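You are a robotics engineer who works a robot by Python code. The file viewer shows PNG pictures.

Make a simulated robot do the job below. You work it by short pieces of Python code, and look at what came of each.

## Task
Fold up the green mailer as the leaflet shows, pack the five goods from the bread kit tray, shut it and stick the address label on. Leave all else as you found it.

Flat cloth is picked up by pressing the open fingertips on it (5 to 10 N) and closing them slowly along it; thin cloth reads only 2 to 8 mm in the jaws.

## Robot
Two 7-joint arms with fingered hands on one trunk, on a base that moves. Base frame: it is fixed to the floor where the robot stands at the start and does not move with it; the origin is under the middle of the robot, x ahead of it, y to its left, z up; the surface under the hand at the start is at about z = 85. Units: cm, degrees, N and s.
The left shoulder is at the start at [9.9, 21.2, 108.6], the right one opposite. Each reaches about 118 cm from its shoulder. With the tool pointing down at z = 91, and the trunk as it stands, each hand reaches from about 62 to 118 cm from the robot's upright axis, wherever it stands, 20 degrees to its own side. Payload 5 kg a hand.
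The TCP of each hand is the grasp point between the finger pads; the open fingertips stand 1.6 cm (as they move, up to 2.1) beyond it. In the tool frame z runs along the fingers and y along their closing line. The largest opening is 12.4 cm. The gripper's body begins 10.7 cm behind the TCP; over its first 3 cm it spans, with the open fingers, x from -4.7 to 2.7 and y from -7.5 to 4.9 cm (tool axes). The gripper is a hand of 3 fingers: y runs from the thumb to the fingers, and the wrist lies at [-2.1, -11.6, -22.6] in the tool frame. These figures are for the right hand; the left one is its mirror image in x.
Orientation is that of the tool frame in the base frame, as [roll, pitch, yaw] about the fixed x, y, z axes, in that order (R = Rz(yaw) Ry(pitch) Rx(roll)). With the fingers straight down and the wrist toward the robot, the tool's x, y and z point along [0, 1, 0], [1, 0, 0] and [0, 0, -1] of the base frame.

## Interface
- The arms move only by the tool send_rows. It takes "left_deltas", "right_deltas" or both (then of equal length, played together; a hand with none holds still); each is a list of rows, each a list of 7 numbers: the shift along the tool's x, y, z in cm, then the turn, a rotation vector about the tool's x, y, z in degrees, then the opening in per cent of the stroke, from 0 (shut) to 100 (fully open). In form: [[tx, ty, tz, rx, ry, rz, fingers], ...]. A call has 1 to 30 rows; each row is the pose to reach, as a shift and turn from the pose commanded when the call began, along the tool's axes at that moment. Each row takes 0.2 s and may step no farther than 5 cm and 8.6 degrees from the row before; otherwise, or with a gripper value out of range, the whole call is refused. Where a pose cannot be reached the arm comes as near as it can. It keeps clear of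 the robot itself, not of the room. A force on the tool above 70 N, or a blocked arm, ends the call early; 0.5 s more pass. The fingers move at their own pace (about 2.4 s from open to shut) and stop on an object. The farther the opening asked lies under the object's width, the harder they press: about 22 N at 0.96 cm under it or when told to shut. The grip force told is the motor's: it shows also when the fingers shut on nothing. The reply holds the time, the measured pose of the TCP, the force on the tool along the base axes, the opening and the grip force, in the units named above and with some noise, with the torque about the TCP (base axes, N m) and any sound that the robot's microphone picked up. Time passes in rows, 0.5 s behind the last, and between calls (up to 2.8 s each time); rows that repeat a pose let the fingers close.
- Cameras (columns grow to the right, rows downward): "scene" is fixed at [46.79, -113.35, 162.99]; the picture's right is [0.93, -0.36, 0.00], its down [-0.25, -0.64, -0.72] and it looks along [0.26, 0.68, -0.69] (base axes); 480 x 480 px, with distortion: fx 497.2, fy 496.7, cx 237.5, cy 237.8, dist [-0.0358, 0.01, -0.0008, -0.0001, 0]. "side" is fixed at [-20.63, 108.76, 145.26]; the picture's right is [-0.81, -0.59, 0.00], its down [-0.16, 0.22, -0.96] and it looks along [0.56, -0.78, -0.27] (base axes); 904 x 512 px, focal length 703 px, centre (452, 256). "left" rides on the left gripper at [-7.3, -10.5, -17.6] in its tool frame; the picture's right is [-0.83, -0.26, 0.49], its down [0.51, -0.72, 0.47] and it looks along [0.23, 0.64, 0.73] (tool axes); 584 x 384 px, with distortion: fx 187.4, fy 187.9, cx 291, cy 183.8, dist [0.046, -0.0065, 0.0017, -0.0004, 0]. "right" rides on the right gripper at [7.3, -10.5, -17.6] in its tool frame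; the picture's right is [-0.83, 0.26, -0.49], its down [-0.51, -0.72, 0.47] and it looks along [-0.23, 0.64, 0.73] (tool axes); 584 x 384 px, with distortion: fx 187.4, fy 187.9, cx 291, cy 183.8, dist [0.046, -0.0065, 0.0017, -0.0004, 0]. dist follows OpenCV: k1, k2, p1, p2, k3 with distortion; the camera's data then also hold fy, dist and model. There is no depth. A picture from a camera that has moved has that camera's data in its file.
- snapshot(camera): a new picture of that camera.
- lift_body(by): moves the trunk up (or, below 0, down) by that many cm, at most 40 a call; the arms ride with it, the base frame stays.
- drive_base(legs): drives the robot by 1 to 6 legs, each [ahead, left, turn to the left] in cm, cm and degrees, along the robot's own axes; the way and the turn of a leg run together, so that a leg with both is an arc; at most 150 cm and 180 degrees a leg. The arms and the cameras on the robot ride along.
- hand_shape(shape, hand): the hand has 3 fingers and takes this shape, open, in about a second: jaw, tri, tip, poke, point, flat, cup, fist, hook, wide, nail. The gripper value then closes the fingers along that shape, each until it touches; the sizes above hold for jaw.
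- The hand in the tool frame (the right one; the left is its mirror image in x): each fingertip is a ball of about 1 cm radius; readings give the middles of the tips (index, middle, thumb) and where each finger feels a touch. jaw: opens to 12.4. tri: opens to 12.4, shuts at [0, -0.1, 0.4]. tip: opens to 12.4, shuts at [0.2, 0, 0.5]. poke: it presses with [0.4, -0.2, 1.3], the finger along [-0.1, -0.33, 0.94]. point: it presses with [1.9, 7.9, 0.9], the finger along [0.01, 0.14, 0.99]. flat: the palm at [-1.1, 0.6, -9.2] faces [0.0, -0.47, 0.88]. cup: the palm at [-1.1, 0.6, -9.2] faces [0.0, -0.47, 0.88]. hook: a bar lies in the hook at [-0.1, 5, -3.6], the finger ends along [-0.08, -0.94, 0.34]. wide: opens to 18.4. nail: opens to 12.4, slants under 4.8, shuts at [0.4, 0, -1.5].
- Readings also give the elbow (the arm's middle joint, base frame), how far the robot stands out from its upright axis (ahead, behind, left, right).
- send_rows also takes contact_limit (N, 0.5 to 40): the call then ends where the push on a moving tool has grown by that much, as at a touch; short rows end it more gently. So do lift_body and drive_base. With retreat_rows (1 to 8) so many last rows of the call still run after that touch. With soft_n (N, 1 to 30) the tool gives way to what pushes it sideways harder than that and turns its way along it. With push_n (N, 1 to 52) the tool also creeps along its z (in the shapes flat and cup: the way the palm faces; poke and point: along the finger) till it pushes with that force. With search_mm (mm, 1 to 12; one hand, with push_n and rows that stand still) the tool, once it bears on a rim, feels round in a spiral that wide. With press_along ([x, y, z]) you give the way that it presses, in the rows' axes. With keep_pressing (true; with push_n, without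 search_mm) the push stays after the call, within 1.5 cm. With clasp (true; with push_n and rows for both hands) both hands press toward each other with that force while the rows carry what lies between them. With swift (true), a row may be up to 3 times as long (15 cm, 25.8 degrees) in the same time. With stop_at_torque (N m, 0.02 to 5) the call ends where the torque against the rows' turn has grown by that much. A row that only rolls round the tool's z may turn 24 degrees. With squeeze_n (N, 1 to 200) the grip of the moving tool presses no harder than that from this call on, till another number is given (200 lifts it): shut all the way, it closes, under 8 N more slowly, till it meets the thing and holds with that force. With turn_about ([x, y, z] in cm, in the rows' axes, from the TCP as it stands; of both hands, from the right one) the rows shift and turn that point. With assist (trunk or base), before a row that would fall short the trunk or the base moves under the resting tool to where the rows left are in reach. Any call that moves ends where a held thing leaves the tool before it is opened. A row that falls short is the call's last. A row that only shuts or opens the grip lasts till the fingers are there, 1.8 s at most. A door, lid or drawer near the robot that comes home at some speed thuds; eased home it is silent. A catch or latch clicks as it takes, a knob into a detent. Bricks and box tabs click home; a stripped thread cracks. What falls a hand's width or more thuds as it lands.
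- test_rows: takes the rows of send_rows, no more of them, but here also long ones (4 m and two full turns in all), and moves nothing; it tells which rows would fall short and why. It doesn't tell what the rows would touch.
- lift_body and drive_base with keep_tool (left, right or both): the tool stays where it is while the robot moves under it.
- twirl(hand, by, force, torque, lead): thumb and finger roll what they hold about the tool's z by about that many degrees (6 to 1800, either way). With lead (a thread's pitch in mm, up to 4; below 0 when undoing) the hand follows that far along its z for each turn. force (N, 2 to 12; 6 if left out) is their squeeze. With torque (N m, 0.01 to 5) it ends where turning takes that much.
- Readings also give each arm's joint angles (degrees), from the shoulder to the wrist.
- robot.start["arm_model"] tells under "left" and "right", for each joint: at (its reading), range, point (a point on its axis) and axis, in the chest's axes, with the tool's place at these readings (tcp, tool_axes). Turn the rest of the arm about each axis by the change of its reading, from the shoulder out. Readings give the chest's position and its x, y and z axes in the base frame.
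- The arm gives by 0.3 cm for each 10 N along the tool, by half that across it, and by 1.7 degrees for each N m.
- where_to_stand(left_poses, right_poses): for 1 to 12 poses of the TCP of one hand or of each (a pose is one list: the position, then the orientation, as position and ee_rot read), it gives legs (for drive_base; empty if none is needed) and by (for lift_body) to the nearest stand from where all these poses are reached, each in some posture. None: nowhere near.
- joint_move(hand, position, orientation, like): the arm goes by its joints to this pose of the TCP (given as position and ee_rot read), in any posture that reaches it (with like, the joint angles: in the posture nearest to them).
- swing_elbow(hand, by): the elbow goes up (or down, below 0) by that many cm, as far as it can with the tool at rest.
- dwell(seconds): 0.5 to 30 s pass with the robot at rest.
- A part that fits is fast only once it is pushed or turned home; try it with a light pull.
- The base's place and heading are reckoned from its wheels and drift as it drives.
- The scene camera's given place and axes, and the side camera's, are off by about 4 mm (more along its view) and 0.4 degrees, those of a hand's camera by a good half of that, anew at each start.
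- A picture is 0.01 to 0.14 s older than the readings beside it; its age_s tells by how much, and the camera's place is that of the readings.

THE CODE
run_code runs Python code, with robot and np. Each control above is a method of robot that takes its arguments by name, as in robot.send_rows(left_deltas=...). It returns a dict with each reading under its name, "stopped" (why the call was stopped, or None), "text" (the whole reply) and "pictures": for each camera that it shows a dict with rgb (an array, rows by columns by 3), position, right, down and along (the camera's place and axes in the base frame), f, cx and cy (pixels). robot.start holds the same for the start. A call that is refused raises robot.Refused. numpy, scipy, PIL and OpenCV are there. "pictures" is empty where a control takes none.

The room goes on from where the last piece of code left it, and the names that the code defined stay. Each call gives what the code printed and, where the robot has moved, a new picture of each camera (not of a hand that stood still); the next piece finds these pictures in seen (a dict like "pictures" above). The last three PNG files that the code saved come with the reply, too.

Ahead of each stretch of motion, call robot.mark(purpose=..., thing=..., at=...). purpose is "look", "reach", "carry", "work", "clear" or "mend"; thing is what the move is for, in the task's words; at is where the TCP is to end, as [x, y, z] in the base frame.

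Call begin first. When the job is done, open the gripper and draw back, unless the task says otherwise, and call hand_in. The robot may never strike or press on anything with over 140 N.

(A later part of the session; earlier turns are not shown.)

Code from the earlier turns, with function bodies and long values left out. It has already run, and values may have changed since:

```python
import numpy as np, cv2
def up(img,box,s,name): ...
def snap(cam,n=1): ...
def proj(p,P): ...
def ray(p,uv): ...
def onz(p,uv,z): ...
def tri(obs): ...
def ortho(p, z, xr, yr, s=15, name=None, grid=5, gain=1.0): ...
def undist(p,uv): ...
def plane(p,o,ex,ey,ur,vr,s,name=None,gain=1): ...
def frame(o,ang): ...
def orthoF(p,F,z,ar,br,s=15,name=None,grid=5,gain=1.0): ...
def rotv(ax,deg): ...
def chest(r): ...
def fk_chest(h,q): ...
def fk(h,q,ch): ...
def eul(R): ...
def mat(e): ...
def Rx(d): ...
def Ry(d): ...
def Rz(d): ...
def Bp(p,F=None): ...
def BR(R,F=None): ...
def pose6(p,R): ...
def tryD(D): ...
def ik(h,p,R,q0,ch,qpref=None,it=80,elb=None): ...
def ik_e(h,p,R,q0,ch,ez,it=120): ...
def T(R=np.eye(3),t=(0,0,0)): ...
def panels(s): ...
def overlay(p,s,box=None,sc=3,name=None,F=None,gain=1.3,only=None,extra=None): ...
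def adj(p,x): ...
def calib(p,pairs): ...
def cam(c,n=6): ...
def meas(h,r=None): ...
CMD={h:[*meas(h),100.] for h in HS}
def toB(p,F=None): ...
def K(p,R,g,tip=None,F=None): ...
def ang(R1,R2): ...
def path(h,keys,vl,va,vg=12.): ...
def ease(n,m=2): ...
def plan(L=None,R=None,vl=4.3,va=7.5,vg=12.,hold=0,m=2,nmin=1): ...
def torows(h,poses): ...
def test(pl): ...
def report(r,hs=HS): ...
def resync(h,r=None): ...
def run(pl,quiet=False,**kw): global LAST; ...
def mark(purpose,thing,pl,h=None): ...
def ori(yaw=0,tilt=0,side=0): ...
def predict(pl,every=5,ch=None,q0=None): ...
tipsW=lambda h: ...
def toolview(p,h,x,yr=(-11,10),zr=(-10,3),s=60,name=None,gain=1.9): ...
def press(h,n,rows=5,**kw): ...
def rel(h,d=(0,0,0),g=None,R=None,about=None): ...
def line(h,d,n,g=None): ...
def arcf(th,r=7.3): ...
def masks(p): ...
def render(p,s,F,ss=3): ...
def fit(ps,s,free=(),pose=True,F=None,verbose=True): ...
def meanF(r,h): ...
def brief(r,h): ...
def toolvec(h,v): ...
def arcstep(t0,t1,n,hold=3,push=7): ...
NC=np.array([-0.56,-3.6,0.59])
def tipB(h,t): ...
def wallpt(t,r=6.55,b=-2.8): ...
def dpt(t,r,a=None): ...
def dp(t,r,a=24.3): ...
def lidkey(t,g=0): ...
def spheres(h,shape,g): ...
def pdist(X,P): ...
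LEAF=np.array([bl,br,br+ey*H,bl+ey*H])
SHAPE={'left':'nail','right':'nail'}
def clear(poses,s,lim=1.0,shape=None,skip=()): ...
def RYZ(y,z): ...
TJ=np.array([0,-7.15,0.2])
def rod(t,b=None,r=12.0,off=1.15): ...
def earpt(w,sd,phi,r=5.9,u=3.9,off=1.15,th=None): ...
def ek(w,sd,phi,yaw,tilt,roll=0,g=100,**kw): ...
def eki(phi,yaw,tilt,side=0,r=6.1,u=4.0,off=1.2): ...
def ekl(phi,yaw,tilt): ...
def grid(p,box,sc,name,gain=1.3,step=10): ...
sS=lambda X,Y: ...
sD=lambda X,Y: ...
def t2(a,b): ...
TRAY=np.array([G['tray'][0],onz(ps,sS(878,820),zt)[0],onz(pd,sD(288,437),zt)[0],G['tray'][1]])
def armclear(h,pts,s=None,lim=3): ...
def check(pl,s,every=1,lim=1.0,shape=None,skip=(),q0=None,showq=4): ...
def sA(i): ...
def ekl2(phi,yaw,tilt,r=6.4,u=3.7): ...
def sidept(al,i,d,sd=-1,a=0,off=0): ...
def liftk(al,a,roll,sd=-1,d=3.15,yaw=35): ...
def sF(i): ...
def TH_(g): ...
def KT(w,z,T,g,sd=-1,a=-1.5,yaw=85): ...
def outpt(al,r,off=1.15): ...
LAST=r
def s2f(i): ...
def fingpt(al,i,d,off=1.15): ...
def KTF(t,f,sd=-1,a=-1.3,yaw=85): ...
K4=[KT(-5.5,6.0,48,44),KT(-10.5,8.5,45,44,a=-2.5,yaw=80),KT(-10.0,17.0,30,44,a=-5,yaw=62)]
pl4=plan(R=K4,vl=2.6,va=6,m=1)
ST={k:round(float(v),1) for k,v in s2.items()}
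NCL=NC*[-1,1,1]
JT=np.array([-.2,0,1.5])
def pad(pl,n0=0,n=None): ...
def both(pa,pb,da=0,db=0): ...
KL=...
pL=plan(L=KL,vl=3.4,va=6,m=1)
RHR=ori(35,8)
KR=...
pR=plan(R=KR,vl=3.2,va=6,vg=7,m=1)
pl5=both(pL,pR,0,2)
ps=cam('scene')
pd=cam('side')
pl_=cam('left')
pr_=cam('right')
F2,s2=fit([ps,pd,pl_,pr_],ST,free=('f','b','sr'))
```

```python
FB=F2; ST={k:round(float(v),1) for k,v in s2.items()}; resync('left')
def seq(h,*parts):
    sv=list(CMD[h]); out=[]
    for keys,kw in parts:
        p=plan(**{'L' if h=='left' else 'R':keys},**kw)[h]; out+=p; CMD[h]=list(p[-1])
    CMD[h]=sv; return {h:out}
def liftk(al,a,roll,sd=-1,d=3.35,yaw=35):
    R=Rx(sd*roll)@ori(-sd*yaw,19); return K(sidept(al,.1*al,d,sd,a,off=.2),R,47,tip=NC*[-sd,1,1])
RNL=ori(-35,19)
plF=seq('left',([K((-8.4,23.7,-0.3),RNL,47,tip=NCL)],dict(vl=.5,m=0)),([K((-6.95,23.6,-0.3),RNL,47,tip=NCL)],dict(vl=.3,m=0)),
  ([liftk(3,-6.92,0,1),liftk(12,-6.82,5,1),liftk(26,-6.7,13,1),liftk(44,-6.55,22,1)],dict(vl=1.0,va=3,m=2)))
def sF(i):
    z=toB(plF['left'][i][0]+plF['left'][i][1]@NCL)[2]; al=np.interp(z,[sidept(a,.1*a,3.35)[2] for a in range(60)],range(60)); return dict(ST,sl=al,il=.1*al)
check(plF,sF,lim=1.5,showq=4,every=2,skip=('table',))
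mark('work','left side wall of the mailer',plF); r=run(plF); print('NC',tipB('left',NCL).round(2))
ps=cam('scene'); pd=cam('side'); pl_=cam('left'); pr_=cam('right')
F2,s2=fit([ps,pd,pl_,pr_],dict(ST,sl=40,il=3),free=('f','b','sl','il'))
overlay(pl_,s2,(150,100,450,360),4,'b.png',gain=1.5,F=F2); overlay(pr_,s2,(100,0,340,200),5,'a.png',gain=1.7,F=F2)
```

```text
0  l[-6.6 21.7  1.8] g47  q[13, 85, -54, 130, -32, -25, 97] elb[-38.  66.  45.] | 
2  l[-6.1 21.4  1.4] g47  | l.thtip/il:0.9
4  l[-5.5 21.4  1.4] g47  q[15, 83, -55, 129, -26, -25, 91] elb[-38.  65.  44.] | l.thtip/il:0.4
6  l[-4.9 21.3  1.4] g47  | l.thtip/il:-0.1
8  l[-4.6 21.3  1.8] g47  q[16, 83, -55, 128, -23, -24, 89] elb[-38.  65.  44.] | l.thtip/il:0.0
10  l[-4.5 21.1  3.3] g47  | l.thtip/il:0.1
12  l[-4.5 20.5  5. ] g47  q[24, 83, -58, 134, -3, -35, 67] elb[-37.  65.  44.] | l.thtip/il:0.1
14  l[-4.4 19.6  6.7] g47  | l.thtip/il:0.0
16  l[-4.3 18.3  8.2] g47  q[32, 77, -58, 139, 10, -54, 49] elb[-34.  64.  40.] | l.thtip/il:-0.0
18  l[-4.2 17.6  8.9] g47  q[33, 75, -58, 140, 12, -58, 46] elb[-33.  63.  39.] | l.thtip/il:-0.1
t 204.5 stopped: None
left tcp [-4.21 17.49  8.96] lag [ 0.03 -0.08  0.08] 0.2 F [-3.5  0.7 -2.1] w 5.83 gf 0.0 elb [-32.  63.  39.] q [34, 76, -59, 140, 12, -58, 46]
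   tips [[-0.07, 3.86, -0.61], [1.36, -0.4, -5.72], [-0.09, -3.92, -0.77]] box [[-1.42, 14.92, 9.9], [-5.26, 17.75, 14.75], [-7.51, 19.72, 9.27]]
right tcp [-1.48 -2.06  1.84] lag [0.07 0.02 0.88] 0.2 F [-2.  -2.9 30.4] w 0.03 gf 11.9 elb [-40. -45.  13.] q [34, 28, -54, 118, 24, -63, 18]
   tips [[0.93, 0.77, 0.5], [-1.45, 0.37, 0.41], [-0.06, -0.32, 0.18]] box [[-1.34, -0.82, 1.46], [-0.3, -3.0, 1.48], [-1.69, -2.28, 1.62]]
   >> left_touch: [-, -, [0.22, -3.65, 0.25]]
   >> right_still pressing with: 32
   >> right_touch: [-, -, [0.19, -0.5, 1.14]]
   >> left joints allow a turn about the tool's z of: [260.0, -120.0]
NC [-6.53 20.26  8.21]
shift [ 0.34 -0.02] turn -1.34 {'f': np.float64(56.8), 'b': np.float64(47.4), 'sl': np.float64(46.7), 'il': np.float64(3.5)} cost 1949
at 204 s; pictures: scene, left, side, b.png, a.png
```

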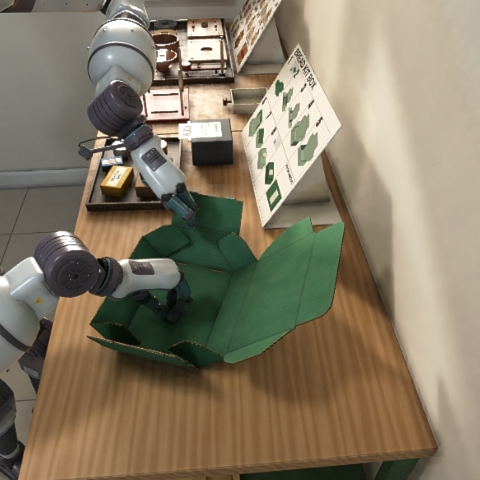

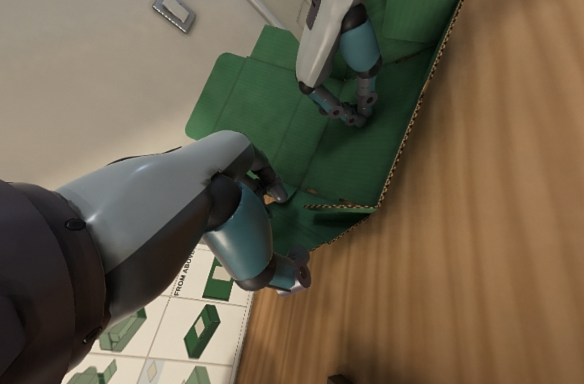

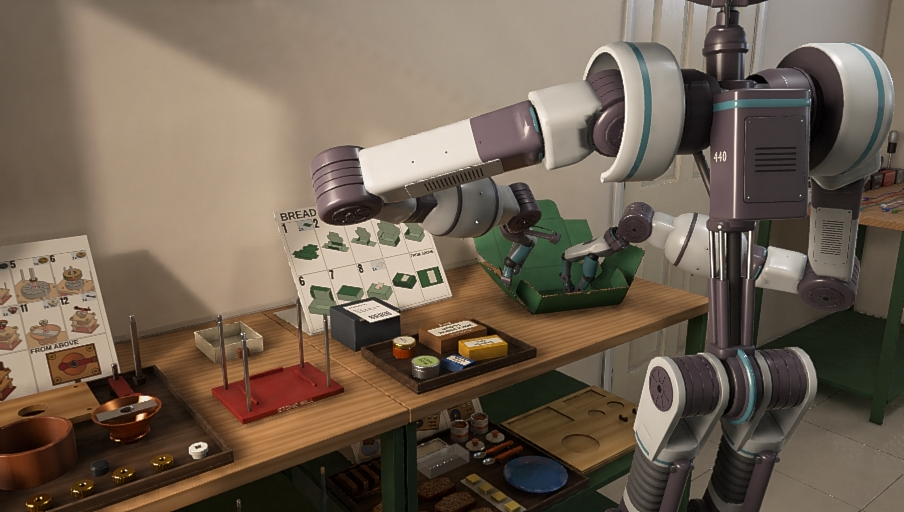

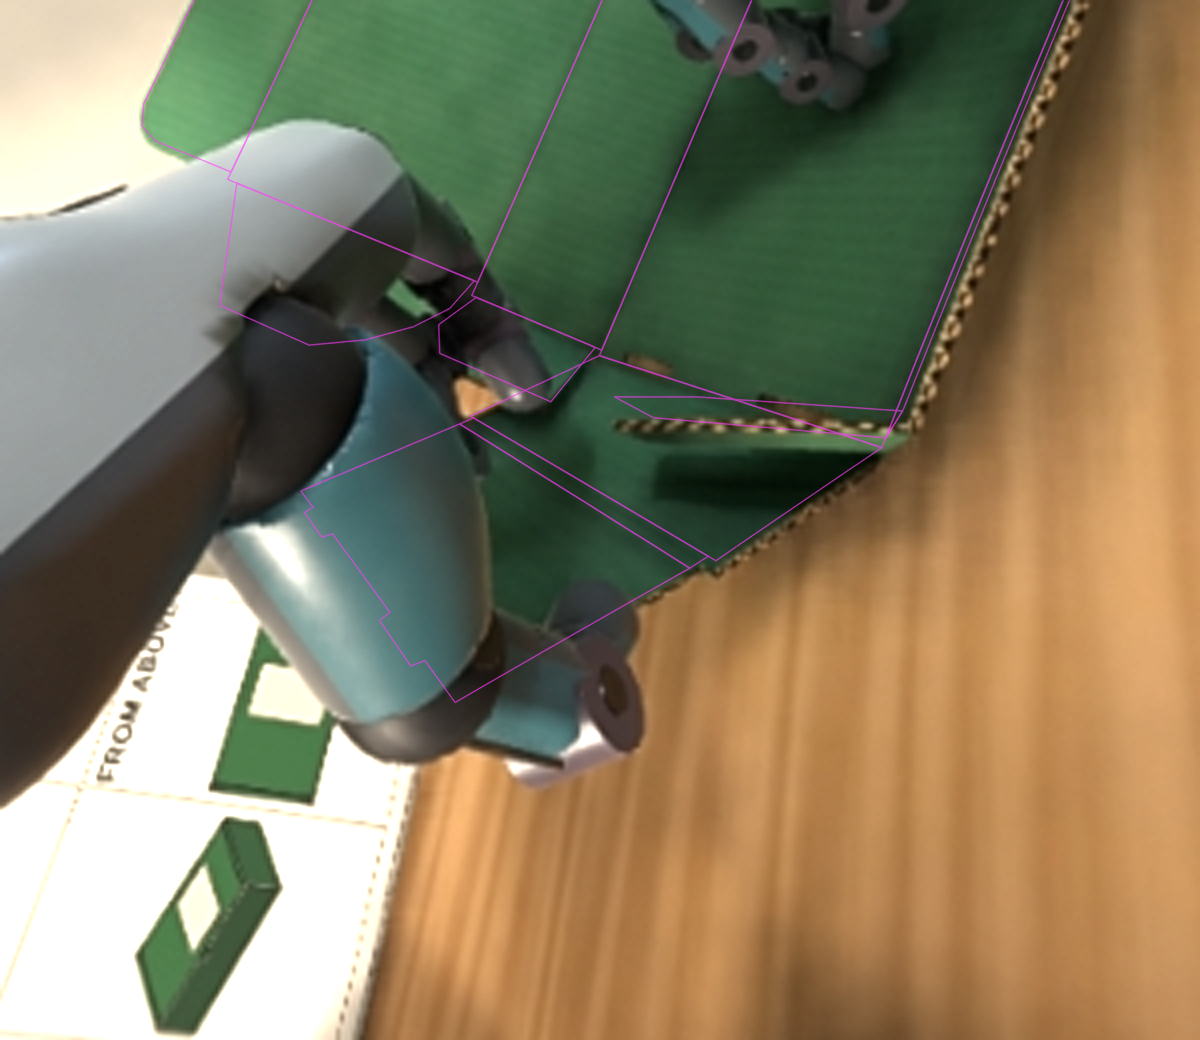

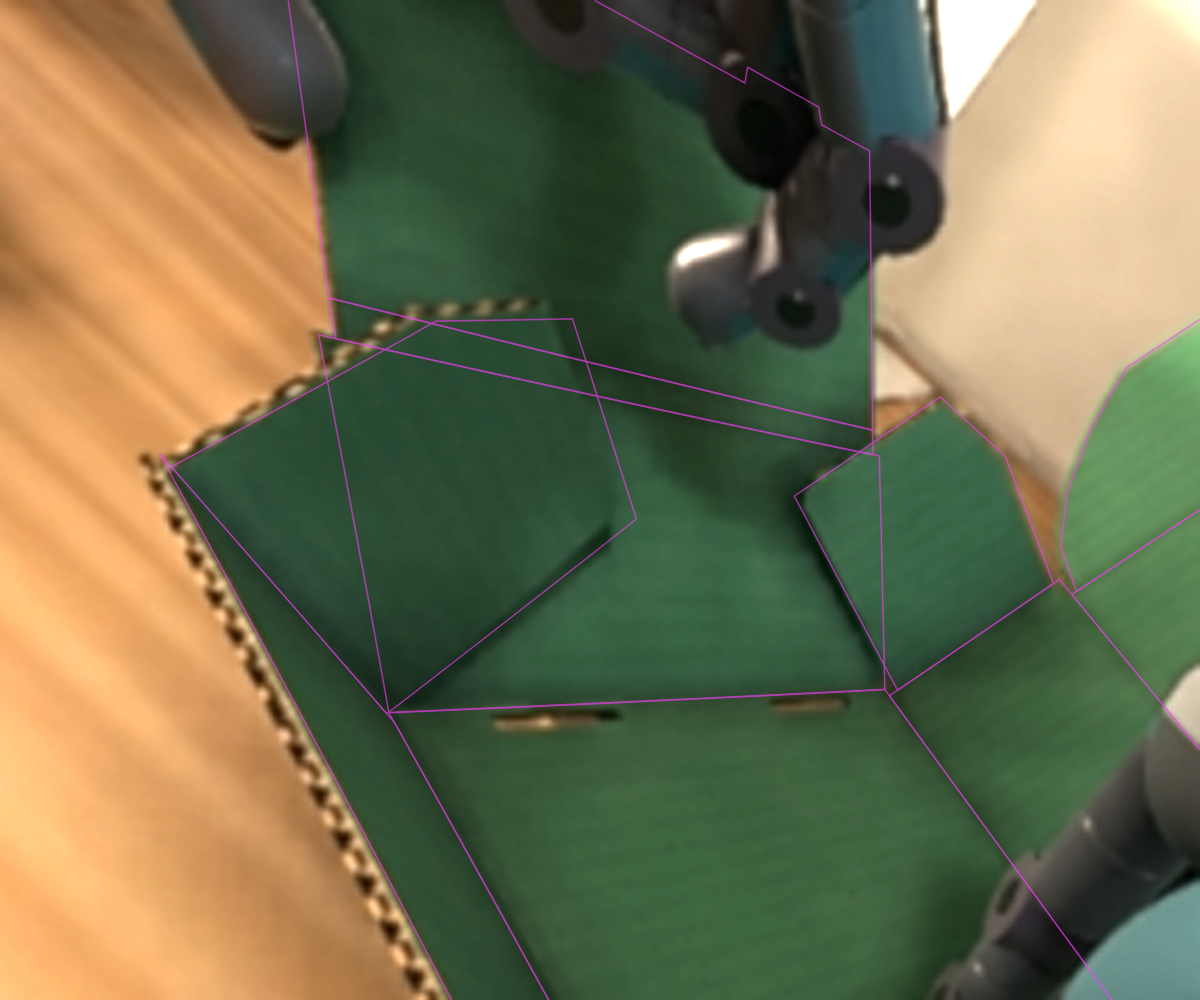

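```python
FB=F2; ST={k:round(float(v),1) for k,v in s2.items()}
K1=[rel('left',(-1.2,0.6,0.5),g=50),K((-9.5,25.5,9.0),ori(-52,26),72,tip=TH_(72)),K((-5.5,30.8,6.0),ori(-68,38),100,tip=TJ)]
pl1=plan(L=K1,vl=3,va=7,vg=8,m=1)
q=check(pl1,lambda i:dict(ST,sl=46 if i<1 else 17),lim=1.5,showq=3,every=1)
sv=list(CMD['left']); CMD['left']=list(pl1['left'][-1])
kw=dict(sd=1,yaw=70)
K2=[KT(-16.8,2.3,40,100,a=-4,**kw),KT(-14.0,1.9,40,100,a=-3,**kw),KT(-11.3,3.6,41,100,a=-3,**kw),KT(*outpt(42,9.0),42,100,a=-3,**kw),KT(*outpt(62,6.6),42,95,a=-3,**kw),KT(*outpt(88,6.2),42,85,a=-3,**kw),KT(*outpt(106,6.2),42,80,a=-3,**kw)]
pl2=plan(L=K2,vl=2.0,va=6,vg=8,m=1)
def s2f(i):
    p,R,g=pl2['left'][i]; t=toB(p+R@TH_(g)); w,z=12.2-t[1],t[2]-.15; al=np.degrees(np.arctan2(z,-w)+np.arcsin(1.15/np.hypot(w,z))); al=max(al,17) if w>-15 else 17
    e=90+np.degrees(np.arctan(np.tan(np.radians(al-90))/.6)) if al>45 else 0
    return dict(ST,sl=al,fl=max(64,e),bl=max(64,e))
check(pl2,s2f,lim=1.5,shape={'left':'jaw','right':'jaw'},q0=q,showq=3)
CMD['left']=sv
```

```text
0  l[-6.2 18.1  9.4] g50  q[33, 77, -59, 142, 11, -58, 47] elb[-35.  63.  40.] | l.idxtip/fl:1.5 l.thtip/il:1.2
1  l[-6.4 19.3 10.4] g57  | 
2  l[-6.5 19.9 10.9] g60  | 
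3  l[-6.5 20.4 11.3] g64  q[30, 92, -59, 137, 0, -21, 64] elb[-40.  65.  51.] | 
4  l[-6.6 21.  11.5] g67  | 
5  l[-6.6 21.8 11.7] g72  | 
6  l[-6.1 22.9 11.5] g80  IKERR q[49, 94, -81, 126, -147, -15, 172] elb[-42.  66.  52.] | 
7  l[-5.1 24.1 11.2] g88  IKERR | 
8  l[-4.  25.2 10.8] g96  IKERR | 
9  l[-3.4 25.7 10.6] g100  IKERR q[-11, 93, -23, 113, -160, -36, 172] elb[-39.  65.  52.] | 
0  l[-3.2 25.6  9.7] g100  IKERR q[-48, 123, -11, 110, -118, -60, 172] elb[-20.  55.  63.] | 
1  l[-2.7 24.9  8. ] g100  IKERR | 
2  l[-2.  23.6  7. ] g100  IKERR | l.thtip/table:1.2
3  l[-1.3 22.   6.8] g100  IKERR q[-63, 147, -17, 106, -96, -84, 172] elb[-7. 39. 60.] | l.th1/il:0.9 l.thtip/table:0.9
4  l[-1.2 20.2  7.2] g100  IKERR | l.th1/il:-0.6 l.thtip/table:1.3
5  l[-1.2 18.8  8.4] g100  IKERR | l.th1/il:-1.0
6  l[-1.2 17.3  9.4] g100  IKERR q[-60, 147, -13, 111, -95, -80, 172] elb[-8. 39. 63.] | l.th2/il:-1.4
7  l[-1.2 15.6 10.2] g100  IKERR | l.thtip/sl:1.4 l.thtip/tl:0.8 l.th2/il:-1.4
8  l[-1.3 13.8 10.3] g99  IKERR | l.thtip/sl:0.2 l.thtip/tl:-0.0 l.th2/il:-1.0
9  l[-1.3 12.  10.2] g96  q[-59, 147, -8, 115, -93, -74, 172] elb[-8. 39. 63.] | l.thtip/fl:0.3 l.thtip/sl:-0.0 l.thtip/tl:0.1 l.th3/il:-0.2
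10  l[-1.4 10.3 10.5] g89  | l.thtip/fl:-0.8 l.thtip/sl:-0.0 l.thtip/tl:0.4 l.th1/il:0.7
11  l[-1.5  8.6 10.7] g82  | l.thtip/fl:1.0 l.thtip/sl:0.0 l.thtip/tl:0.5 l.thtip/il:1.0 l.idxtip/r.palmtip:2.5
12  l[-1.6  7.6 10.6] g80  q[-59, 147, -2, 117, -90, -70, 171] elb[-7. 38. 63.] | l.thtip/sl:0.0 l.thtip/tl:0.4 l.thtip/il:1.0 l.idxtip/r.palmtip:1.7
at 204 s; pictures: none, as the robot has not moved
```

```python
ch=chest(LAST)
def wideR(s,sd=1,yaw=0,roll=0): return Rz(yaw)@Rx(0)@RYZ((1,0,0),(0,-sd*np.sin(np.radians(s)),-np.cos(np.radians(s))))@Rz(roll)
poses={'now':tuple(CMD['left']),'entry':KT(-14,1.9,40,100,a=-3,sd=1,yaw=70),'push':KT(*outpt(100,6.2),42,80,a=-3,sd=1,yaw=70),
 'roll0':KT(-8,5,52,45,sd=1,yaw=80),'roll1':KT(-1.2,6,40,45,sd=1,yaw=85),'roll2':KT(-1.2,4,0,5,sd=1,yaw=88),
 'wide55':K((0,9,3),wideR(55),80),'wide55pre':K((3,15,3),wideR(55,yaw=-10),100)}
for n,k in poses.items():
    for ez in (18,24,30,38):
        best=None
        for q0 in ([30,50,-50,110,60,-40,0],[30,50,-50,110,120,-50,-70]):
            q,ep,er,pts=ik_e('left',k[0],k[1],q0,ch,85+ez)[:4]
            if best is None or ep+er<best[1]+best[2]-.05: best=(q,ep,er,pts)
        q,ep,er,pts=best
        print(n,ez,q.round(0).astype(int).tolist(),round(ep,1),round(er,1),'elb',toB(pts[3]).round(0),'wr',toB(pts[5]).round(0),armclear('left',pts,lim=5)[0])
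```

```text
now 18 [-4, 45, -8, 141, 20, -69, 6] 0.0 0.0 elb [-49.  52.  18.] wr [-19.  22.  30.] 
now 24 [-1, 56, -15, 141, 18, -65, 18] 0.0 0.0 elb [-45.  57.  24.] wr [-19.  22.  30.] 
now 30 [6, 65, -26, 141, 16, -62, 29] 0.0 0.0 elb [-41.  60.  30.] wr [-19.  22.  30.] 
now 38 [29, 75, -53, 141, 12, -59, 44] 0.0 0.0 elb [-36.  62.  38.] wr [-19.  22.  30.] 
entry 18 [-7, 43, 9, 107, 118, -57, -80] 0.0 0.0 elb [-51.  52.  18.] wr [-7. 44. 17.] l.arm2/block:4.2
entry 24 [-8, 54, 1, 107, 130, -48, -87] 0.0 0.0 elb [-49.  57.  24.] wr [-7. 44. 17.] 
entry 30 [-7, 63, -8, 107, 145, -41, -98] 0.0 0.0 elb [-46.  61.  30.] wr [-7. 44. 17.] 
entry 38 [0, 73, -23, 107, 164, -36, -114] 0.0 0.0 elb [-42.  63.  36.] wr [-7. 44. 17.] 
push 18 [0, 45, -6, 117, 110, -42, -69] 0.0 0.0 elb [-47.  52.  18.] wr [-8. 31. 20.] 
push 24 [2, 56, -15, 117, 123, -32, -77] 0.0 0.0 elb [-44.  57.  24.] wr [-8. 31. 20.] 
push 30 [10, 65, -28, 117, 142, -24, -92] 0.0 0.0 elb [-40.  60.  30.] wr [-8. 31. 20.] 
push 38 [22, 71, -45, 117, 164, -20, -111] 0.0 0.0 elb [-37.  61.  35.] wr [-8. 31. 20.] 
roll0 18 [0, 45, 0, 99, 135, -65, -93] 0.0 0.0 elb [-46.  52.  18.] wr [-3. 43. 13.] l.arm3/goods:3.4 l.arm2/block:0.6
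roll0 24 [2, 55, -11, 99, 148, -58, -103] 0.0 0.0 elb [-44.  57.  24.] wr [-3. 43. 13.] l.arm2/block:1.9
roll0 30 [8, 65, -26, 99, 163, -53, -115] 0.0 0.0 elb [-41.  60.  30.] wr [-3. 43. 13.] l.arm2/block:3.5
roll0 38 [8, 65, -27, 99, 164, -53, -116] 0.1 0.4 elb [-40.  60.  30.] wr [-3. 43. 13.] l.arm1/block:3.6
roll1 18 [8, 46, -8, 107, 117, -61, -78] 0.0 0.0 elb [-42.  51.  18.] wr [-1. 34. 18.] 
roll1 24 [12, 56, -20, 107, 129, -52, -85] 0.0 0.0 elb [-39.  56.  24.] wr [-1. 34. 18.] 
roll1 30 [20, 64, -35, 107, 142, -44, -95] 0.0 0.0 elb [-36.  59.  30.] wr [-1. 34. 18.] 
roll1 38 [45, 72, -68, 107, 164, -39, -112] 0.0 0.1 elb [-31.  60.  38.] wr [-1. 34. 18.] 
roll2 18 [20, 44, -18, 114, 74, -80, -48] 0.0 0.0 elb [-35.  49.  18.] wr [ 0. 24. 27.] 
roll2 24 [26, 53, -30, 114, 80, -69, -45] 0.0 0.0 elb [-32.  53.  24.] wr [ 0. 24. 27.] 
roll2 30 [36, 60, -45, 114, 85, -60, -44] 0.0 0.0 elb [-30.  56.  30.] wr [ 0. 24. 27.] 
roll2 38 [58, 66, -73, 114, 91, -47, -43] 0.0 0.0 elb [-26.  58.  38.] wr [ 0. 24. 27.] 
wide55 18 [-4, 45, -12, 117, 62, -28, 41] 0.0 0.0 elb [-49.  52.  18.] wr [-12.  29.  14.] l.arm3/goods:4.1
wide55 24 [2, 56, -24, 117, 54, -18, 57] 0.0 0.0 elb [-44.  57.  24.] wr [-12.  29.  14.] 
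wide55 30 [13, 65, -42, 117, 24, -10, 94] 0.0 0.0 elb [-39.  60.  30.] wr [-12.  29.  14.] 
wide55 38 [48, 72, -84, 117, -44, -14, 171] 0.0 0.0 elb [-31.  60.  38.] wr [-12.  29.  14.] 
wide55pre 18 [0, 45, -6, 106, 91, -41, 10] 0.0 0.0 elb [-46.  52.  18.] wr [-5. 36. 14.] l.arm3/goods:4.1 l.arm2/block:3.9
wide55pre 24 [4, 56, -17, 106, 101, -30, 8] 0.0 0.0 elb [-43.  57.  24.] wr [-5. 36. 14.] l.arm2/block:4.4
wide55pre 30 [12, 65, -32, 106, 115, -20, 0] 0.0 0.0 elb [-39.  60.  30.] wr [-5. 36. 14.] 
wide55pre 38 [39, 73, -68, 106, 164, -10, -40] 0.0 0.0 elb [-33.  61.  38.] wr [-5. 36. 14.]
at 204 s; pictures: none, as the robot has not moved
```

```python
robot.mark(purpose='reach',thing='left side wall of the mailer',at=[round(float(x),1) for x in pl1['left'][-1][0]])
r=robot.swing_elbow(hand='left',by=-17); LAST=r; report(r,['left'])
q=check(pl1,lambda i:dict(ST,sl=46 if i<1 else 17),lim=1.5,showq=2,every=2)
check(pl2,s2f,lim=1.5,shape={'left':'jaw','right':'jaw'},q0=q,showq=2,every=2);
```

```text
t 206.8 stopped: None
left tcp [-4.87 17.29  9.09] lag [ 0.12 -0.18  0.21] 0.3 F [-1.4  0.  -0.3] w 5.81 gf 0.1 elb [-46.  56.  23.] q [-2, 54, -14, 140, 19, -66, 16]
   tips [[-0.07, 3.86, -0.61], [1.36, -0.4, -5.72], [-0.12, -4.01, -0.81]] box [[-2.03, 14.78, 10.04], [-5.94, 17.53, 14.88], [-8.31, 19.48, 9.41]]
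   >> right_still pressing with: 32
   >> right_touch: [-, -, [0.19, -0.39, 1.14]]
0  l[-6.2 18.1  9.4] g50  q[-4, 55, -12, 142, 19, -65, 17] elb[-47.  57.  24.] | l.idxtip/fl:1.5 l.thtip/il:1.2
2  l[-6.5 19.9 10.9] g60  q[-19, 65, 2, 139, 33, -43, 16] elb[-50.  62.  33.] | 
4  l[-6.6 21.  11.5] g67  q[-39, 76, 16, 133, 52, -15, 6] elb[-48.  65.  42.] | 
6  l[-6.1 22.9 11.5] g80  q[-65, 84, 36, 124, 3, 14, 56] elb[-45.  66.  48.] | 
8  l[-4.  25.2 10.8] g96  q[-60, 89, 28, 113, 13, 33, 45] elb[-41.  65.  50.] | 
9  l[-3.4 25.7 10.6] g100  q[-61, 91, 27, 111, 16, 37, 42] elb[-39.  65.  50.] | 
0  l[-3.2 25.6  9.7] g100  q[-62, 94, 27, 109, 20, 39, 37] elb[-37.  65.  51.] | 
2  l[-2.  23.6  7. ] g100  q[-66, 104, 22, 106, 37, 45, 23] elb[-30.  62.  52.] | l.thtip/table:1.2
4  l[-1.2 20.2  7.2] g100  q[-66, 109, 21, 107, 46, 44, 17] elb[-26.  60.  53.] | l.th1/il:-0.6 l.thtip/table:1.3
6  l[-1.2 17.3  9.4] g100  q[-65, 109, 22, 111, 48, 41, 15] elb[-26.  60.  53.] | l.th2/il:-1.4
8  l[-1.3 13.8 10.3] g99  q[-66, 111, 24, 113, 54, 40, 10] elb[-24.  59.  54.] | l.thtip/sl:0.2 l.thtip/tl:-0.0 l.th2/il:-1.0
10  l[-1.4 10.3 10.5] g89  q[-66, 116, 23, 115, 63, 40, 3] elb[-21.  57.  55.] | l.thtip/fl:-0.8 l.thtip/sl:-0.0 l.thtip/tl:0.4 l.th1/il:0.7
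12  l[-1.6  7.6 10.6] g80  q[-66, 121, 22, 117, 71, 41, -3] elb[-18.  55.  55.] | l.thtip/sl:0.0 l.thtip/tl:0.4 l.thtip/il:1.0 l.idxtip/r.palmtip:1.7
at 207 s; pictures: scene, side
```

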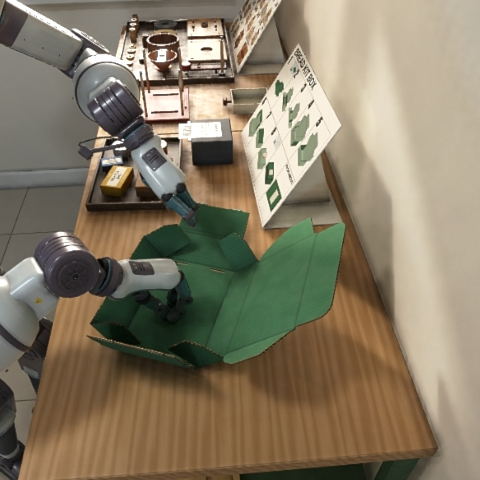

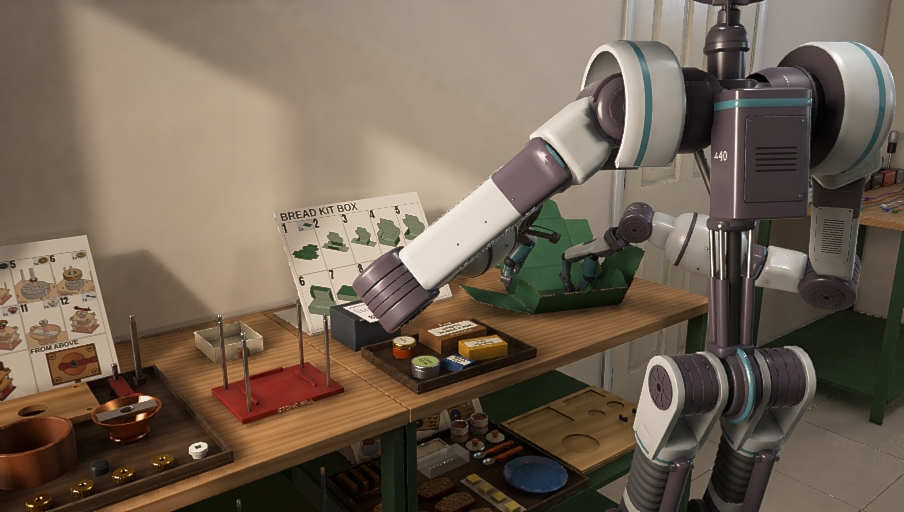

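```python
ps=cam('scene'); pd=cam('side'); pl_=cam('left'); pr_=cam('right')
F2,s2=fit([ps,pd,pl_,pr_],dict(ST,sl=16,il=3),free=('f','b','sl','il','fl'))
FB=F2; ST={k:round(float(v),1) for k,v in s2.items()}; resync('left'); print(sidept(ST['sl'],ST['il'],7.1,1))
K1=[K((-8.3,22.5,10.2),Rx(10)@ori(-58,12),58,tip=TH_(58)),K((-6.5,28.5,8.5),ori(-80,16),80,tip=TH_(80)),K((-3.5,30.8,5.5),ori(-84,34),100,tip=TJ)]
pl1=plan(L=K1,vl=3,va=7,vg=8,m=1)
q=check(pl1,ST,lim=1.5,showq=2,every=2)
sv=list(CMD['left']); CMD['left']=list(pl1['left'][-1])
kw=dict(sd=1,yaw=83)
K2=[KT(-16.8,2.3,37,100,a=-2.5,**kw),KT(-14.0,1.9,38,100,a=-2,**kw),KT(-11.3,3.6,39,100,a=-2,**kw),KT(*outpt(42,9.0),41,100,a=-2,**kw),KT(*outpt(62,6.6),43,95,a=-2,**kw),KT(*outpt(88,6.2),45,85,a=-2,**kw),KT(*outpt(106,6.2),46,80,a=-2,**kw)]
pl2=plan(L=K2,vl=2.0,va=6,vg=8,m=1)
check(pl2,s2f,lim=1.5,shape={'left':'jaw','right':'jaw'},q0=q,showq=2,every=2)
CMD['left']=sv
```

```text
shift [0.16 0.02] turn -0.39 {'f': np.float64(56.2), 'b': np.float64(47.6), 'sl': np.float64(15.5), 'il': np.float64(3.6), 'fl': np.float64(69.5)} cost 3094
[ 0.         26.66015367  4.64561156]
0  l[-5.3 17.3  9.4] g48  q[-1, 56, -13, 140, 24, -64, 14] elb[-46.  57.  24.] | 
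2  l[-5.8 17.8 10.4] g53  q[0, 65, -12, 136, 46, -54, 5] elb[-43.  61.  31.] | 
4  l[-5.9 18.9 10.8] g60  q[2, 74, -14, 131, 69, -45, -14] elb[-42.  63.  37.] | 
6  l[-5.8 21.  10.6] g70  q[0, 78, -13, 124, 97, -41, -44] elb[-42.  64.  41.] | 
8  l[-5.4 23.3 10.3] g83  q[-5, 74, -6, 115, 120, -48, -72] elb[-43.  63.  38.] | 
10  l[-3.4 24.8  9.8] g97  q[-3, 65, -3, 105, 131, -59, -86] elb[-45.  61.  31.] | 
11  l[-2.9 25.   9.7] g100  q[-2, 63, -3, 103, 133, -62, -89] elb[-45.  60.  30.] | 
0  l[-2.6 24.8  8.8] g100  q[-2, 61, -4, 102, 133, -62, -90] elb[-45.  60.  29.] | 
2  l[-1.5 22.3  6.6] g100  q[2, 57, -7, 99, 132, -62, -91] elb[-44.  58.  26.] | l.th1/il:1.5 l.thtip/table:1.0
4  l[-1.3 18.9  7.7] g100  q[4, 56, -9, 102, 130, -59, -88] elb[-43.  57.  25.] | l.th1/il:-1.1
6  l[-1.4 15.8  9.9] g100  q[5, 55, -10, 105, 130, -57, -85] elb[-43.  56.  24.] | l.thtip/tl:1.1 l.th2/il:-1.3
8  l[-1.4 12.  10.3] g96  q[7, 53, -13, 106, 128, -54, -84] elb[-42.  55.  22.] | l.thtip/fl:0.9 l.thtip/sl:-0.0 l.thtip/tl:0.0 l.th3/il:-0.2
10  l[-1.5  8.7 10.9] g83  q[9, 50, -14, 107, 128, -53, -84] elb[-42.  53.  21.] | l.thtip/fl:1.2 l.thtip/sl:-0.0 l.thtip/tl:0.5 l.thtip/il:1.0 l.idxtip/r.palmtip:3.1
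11  l[-1.5  7.7 10.9] g80  q[9, 49, -15, 108, 128, -52, -84] elb[-41.  53.  20.] | l.thtip/sl:0.0 l.thtip/tl:0.4 l.thtip/il:1.0 l.idxtip/r.palmtip:2.4
at 207 s; pictures: none, as the robot has not moved
```

```python
mark('reach','left side wall of the mailer',pl1); r=run(pl1,quiet=True); report(r,['left'])
r=robot.hand_shape(shape='wide',hand='left'); LAST=r; SHAPE['left']='wide'; CMD['left'][2]=100.; report(r,['left'])
ps=cam('scene'); pd=cam('side'); pl_=cam('left'); pr_=cam('right')
up(np.clip(pd['rgb']*1.4,0,255).astype(np.uint8),(400,200,560,330),7,'a.png'); up(np.clip(pr_['rgb']*1.4,0,255).astype(np.uint8),(100,0,320,140),5,'b.png');up(np.clip(ps['rgb']*1.2,0,255).astype(np.uint8),(150,100,290,240),7,'c.png')
```

```text
t 209.8 stopped: None
left tcp [-3.05 25.11  9.87] lag [-0.15  0.09  0.21] 0.3 F [-0.5  0.1  0.5] w 11.64 gf 0.0 elb [-45.  59.  28.] q [-3, 61, -1, 103, 131, -64, -87]
   tips [[0.05, 6.96, 0.2], [1.36, -0.4, -5.72], [-0.01, -7.09, 0.2]] box [[-2.42, 19.25, 13.59], [-2.05, 28.75, 14.4], [-3.63, 30.85, 5.75]]
   >> right_still pressing with: 32
   >> right_touch: [-, -, [0.23, -0.39, 1.08]]
   >> left joints allow a turn about the tool's z of: [120.0, -60.0]
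t 210.7 stopped: None
left tcp [-3.01 25.13  9.83] lag [-0.12  0.11  0.17] 0.3 F [-0.8 -0.4 -0.3] w 18.16 gf 0.0 elb [-45.  60.  28.] q [-3, 61, 0, 103, 131, -64, -88]
   tips [[-0.86, 10.02, -1.88], [1.47, 9.31, -1.31], [-0.01, -10.31, -1.86]] box [[-3.15, 17.82, 16.99], [-0.86, 18.32, 16.13], [-3.99, 34.66, 5.61]]
   >> right_still pressing with: 32
   >> right_touch: [-, -, [0.25, -0.47, 1.13]]
at 211 s; pictures: scene, left, side, a.png, b.png, c.png
```

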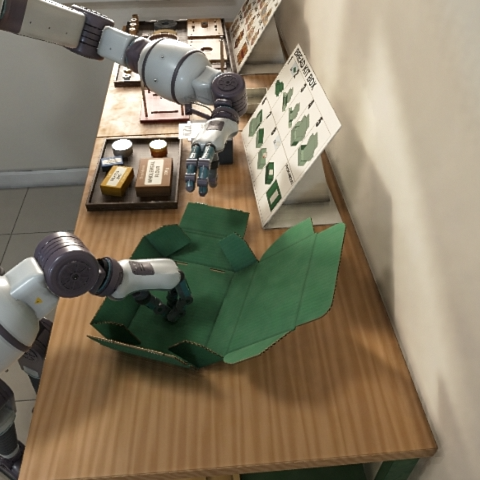

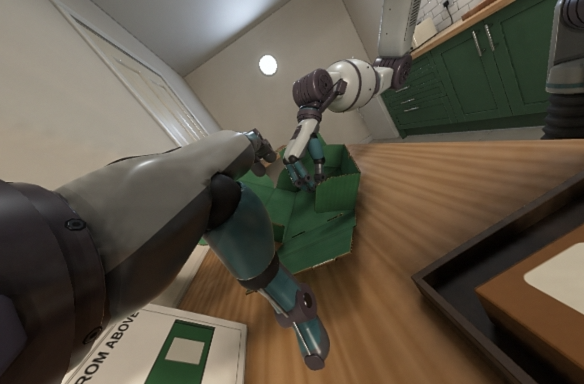

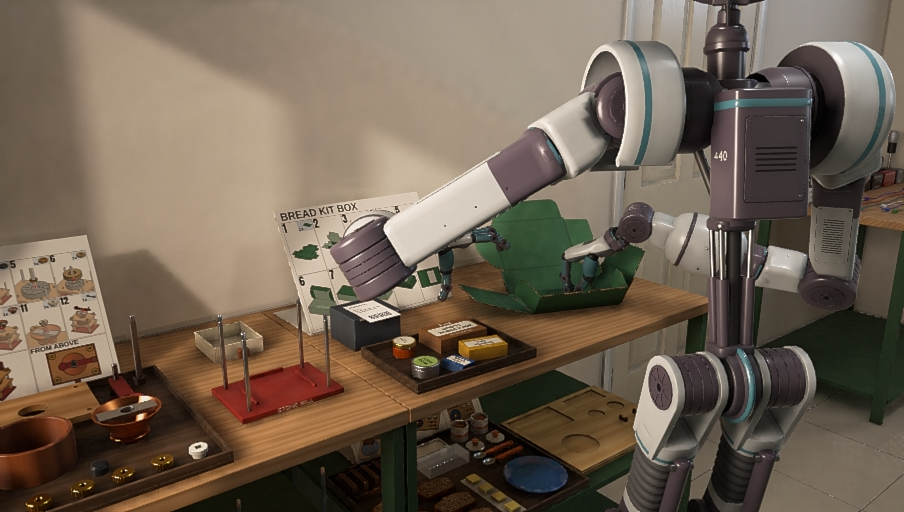

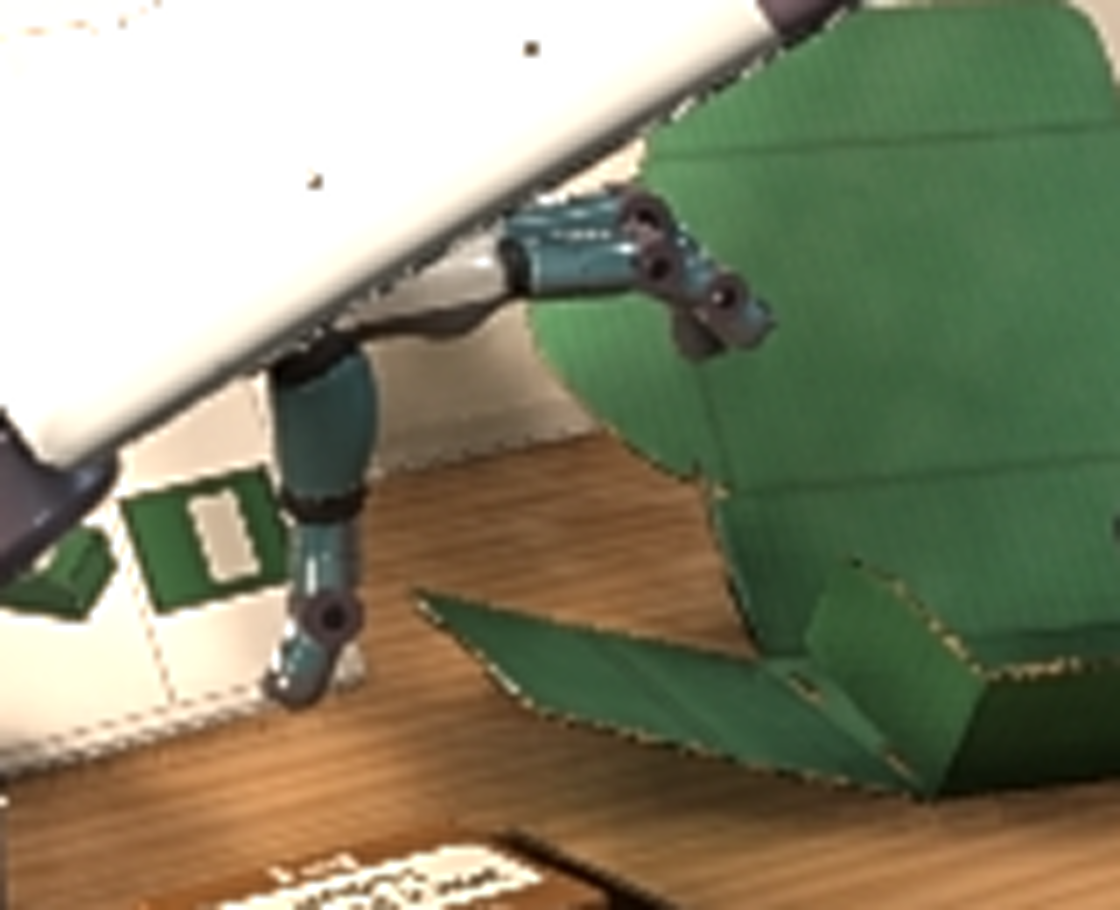

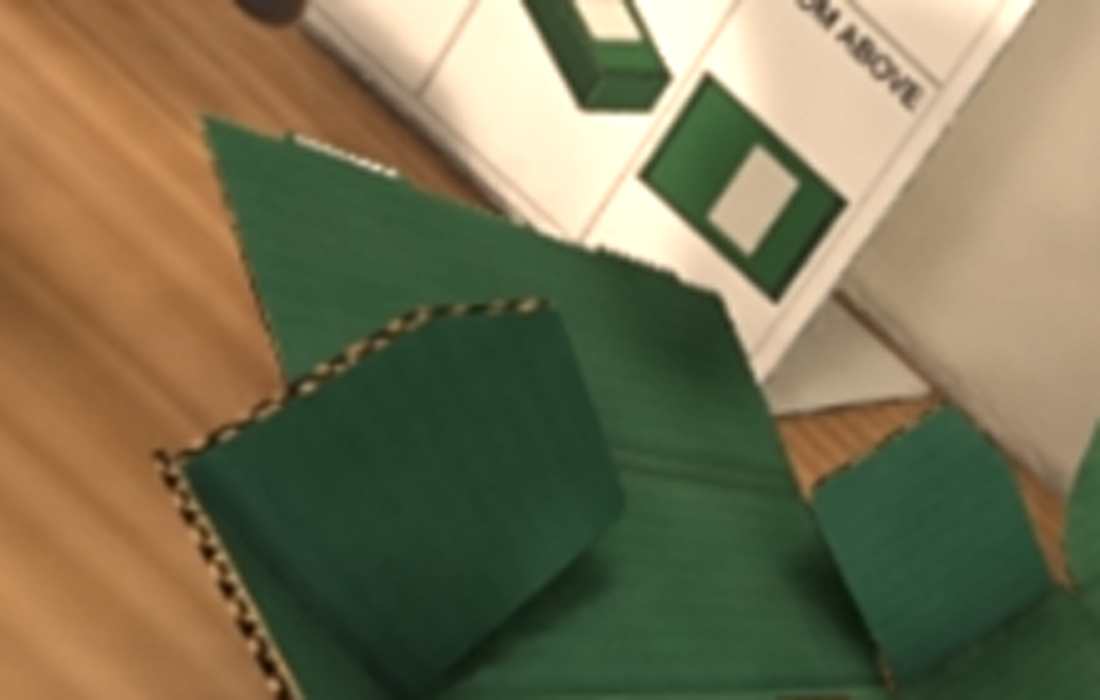

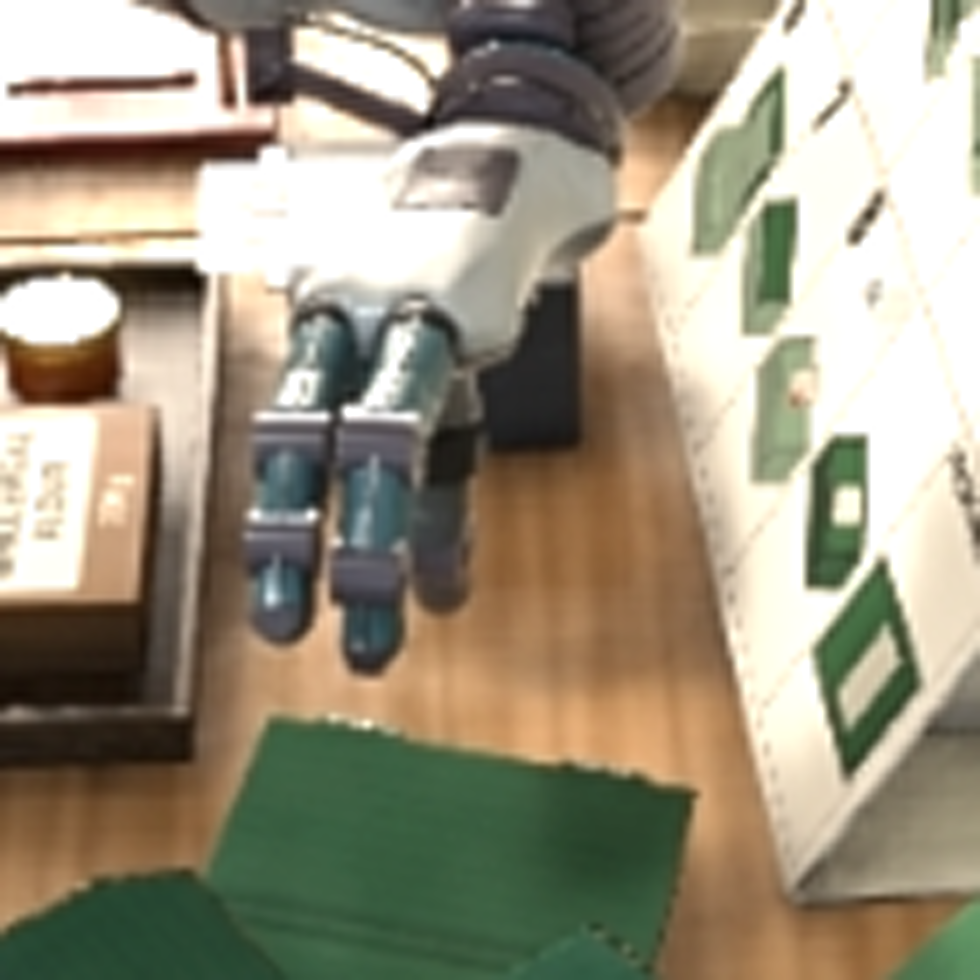

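```python
pd=cam('side',20)
toolview(pd,'left',0,yr=(-13,13),zr=(-15,2),s=50,name='a.png',gain=1.6)
toolview(pd,'left',-0.9,yr=(-13,13),zr=(-15,2),s=50,name='b.png',gain=1.6)
toolview(pl_,'left',0,yr=(-13,13),zr=(-15,2),s=50,name='c.png',gain=2.0)
```

```text
at 211 s; pictures: a.png, b.png, c.png
```

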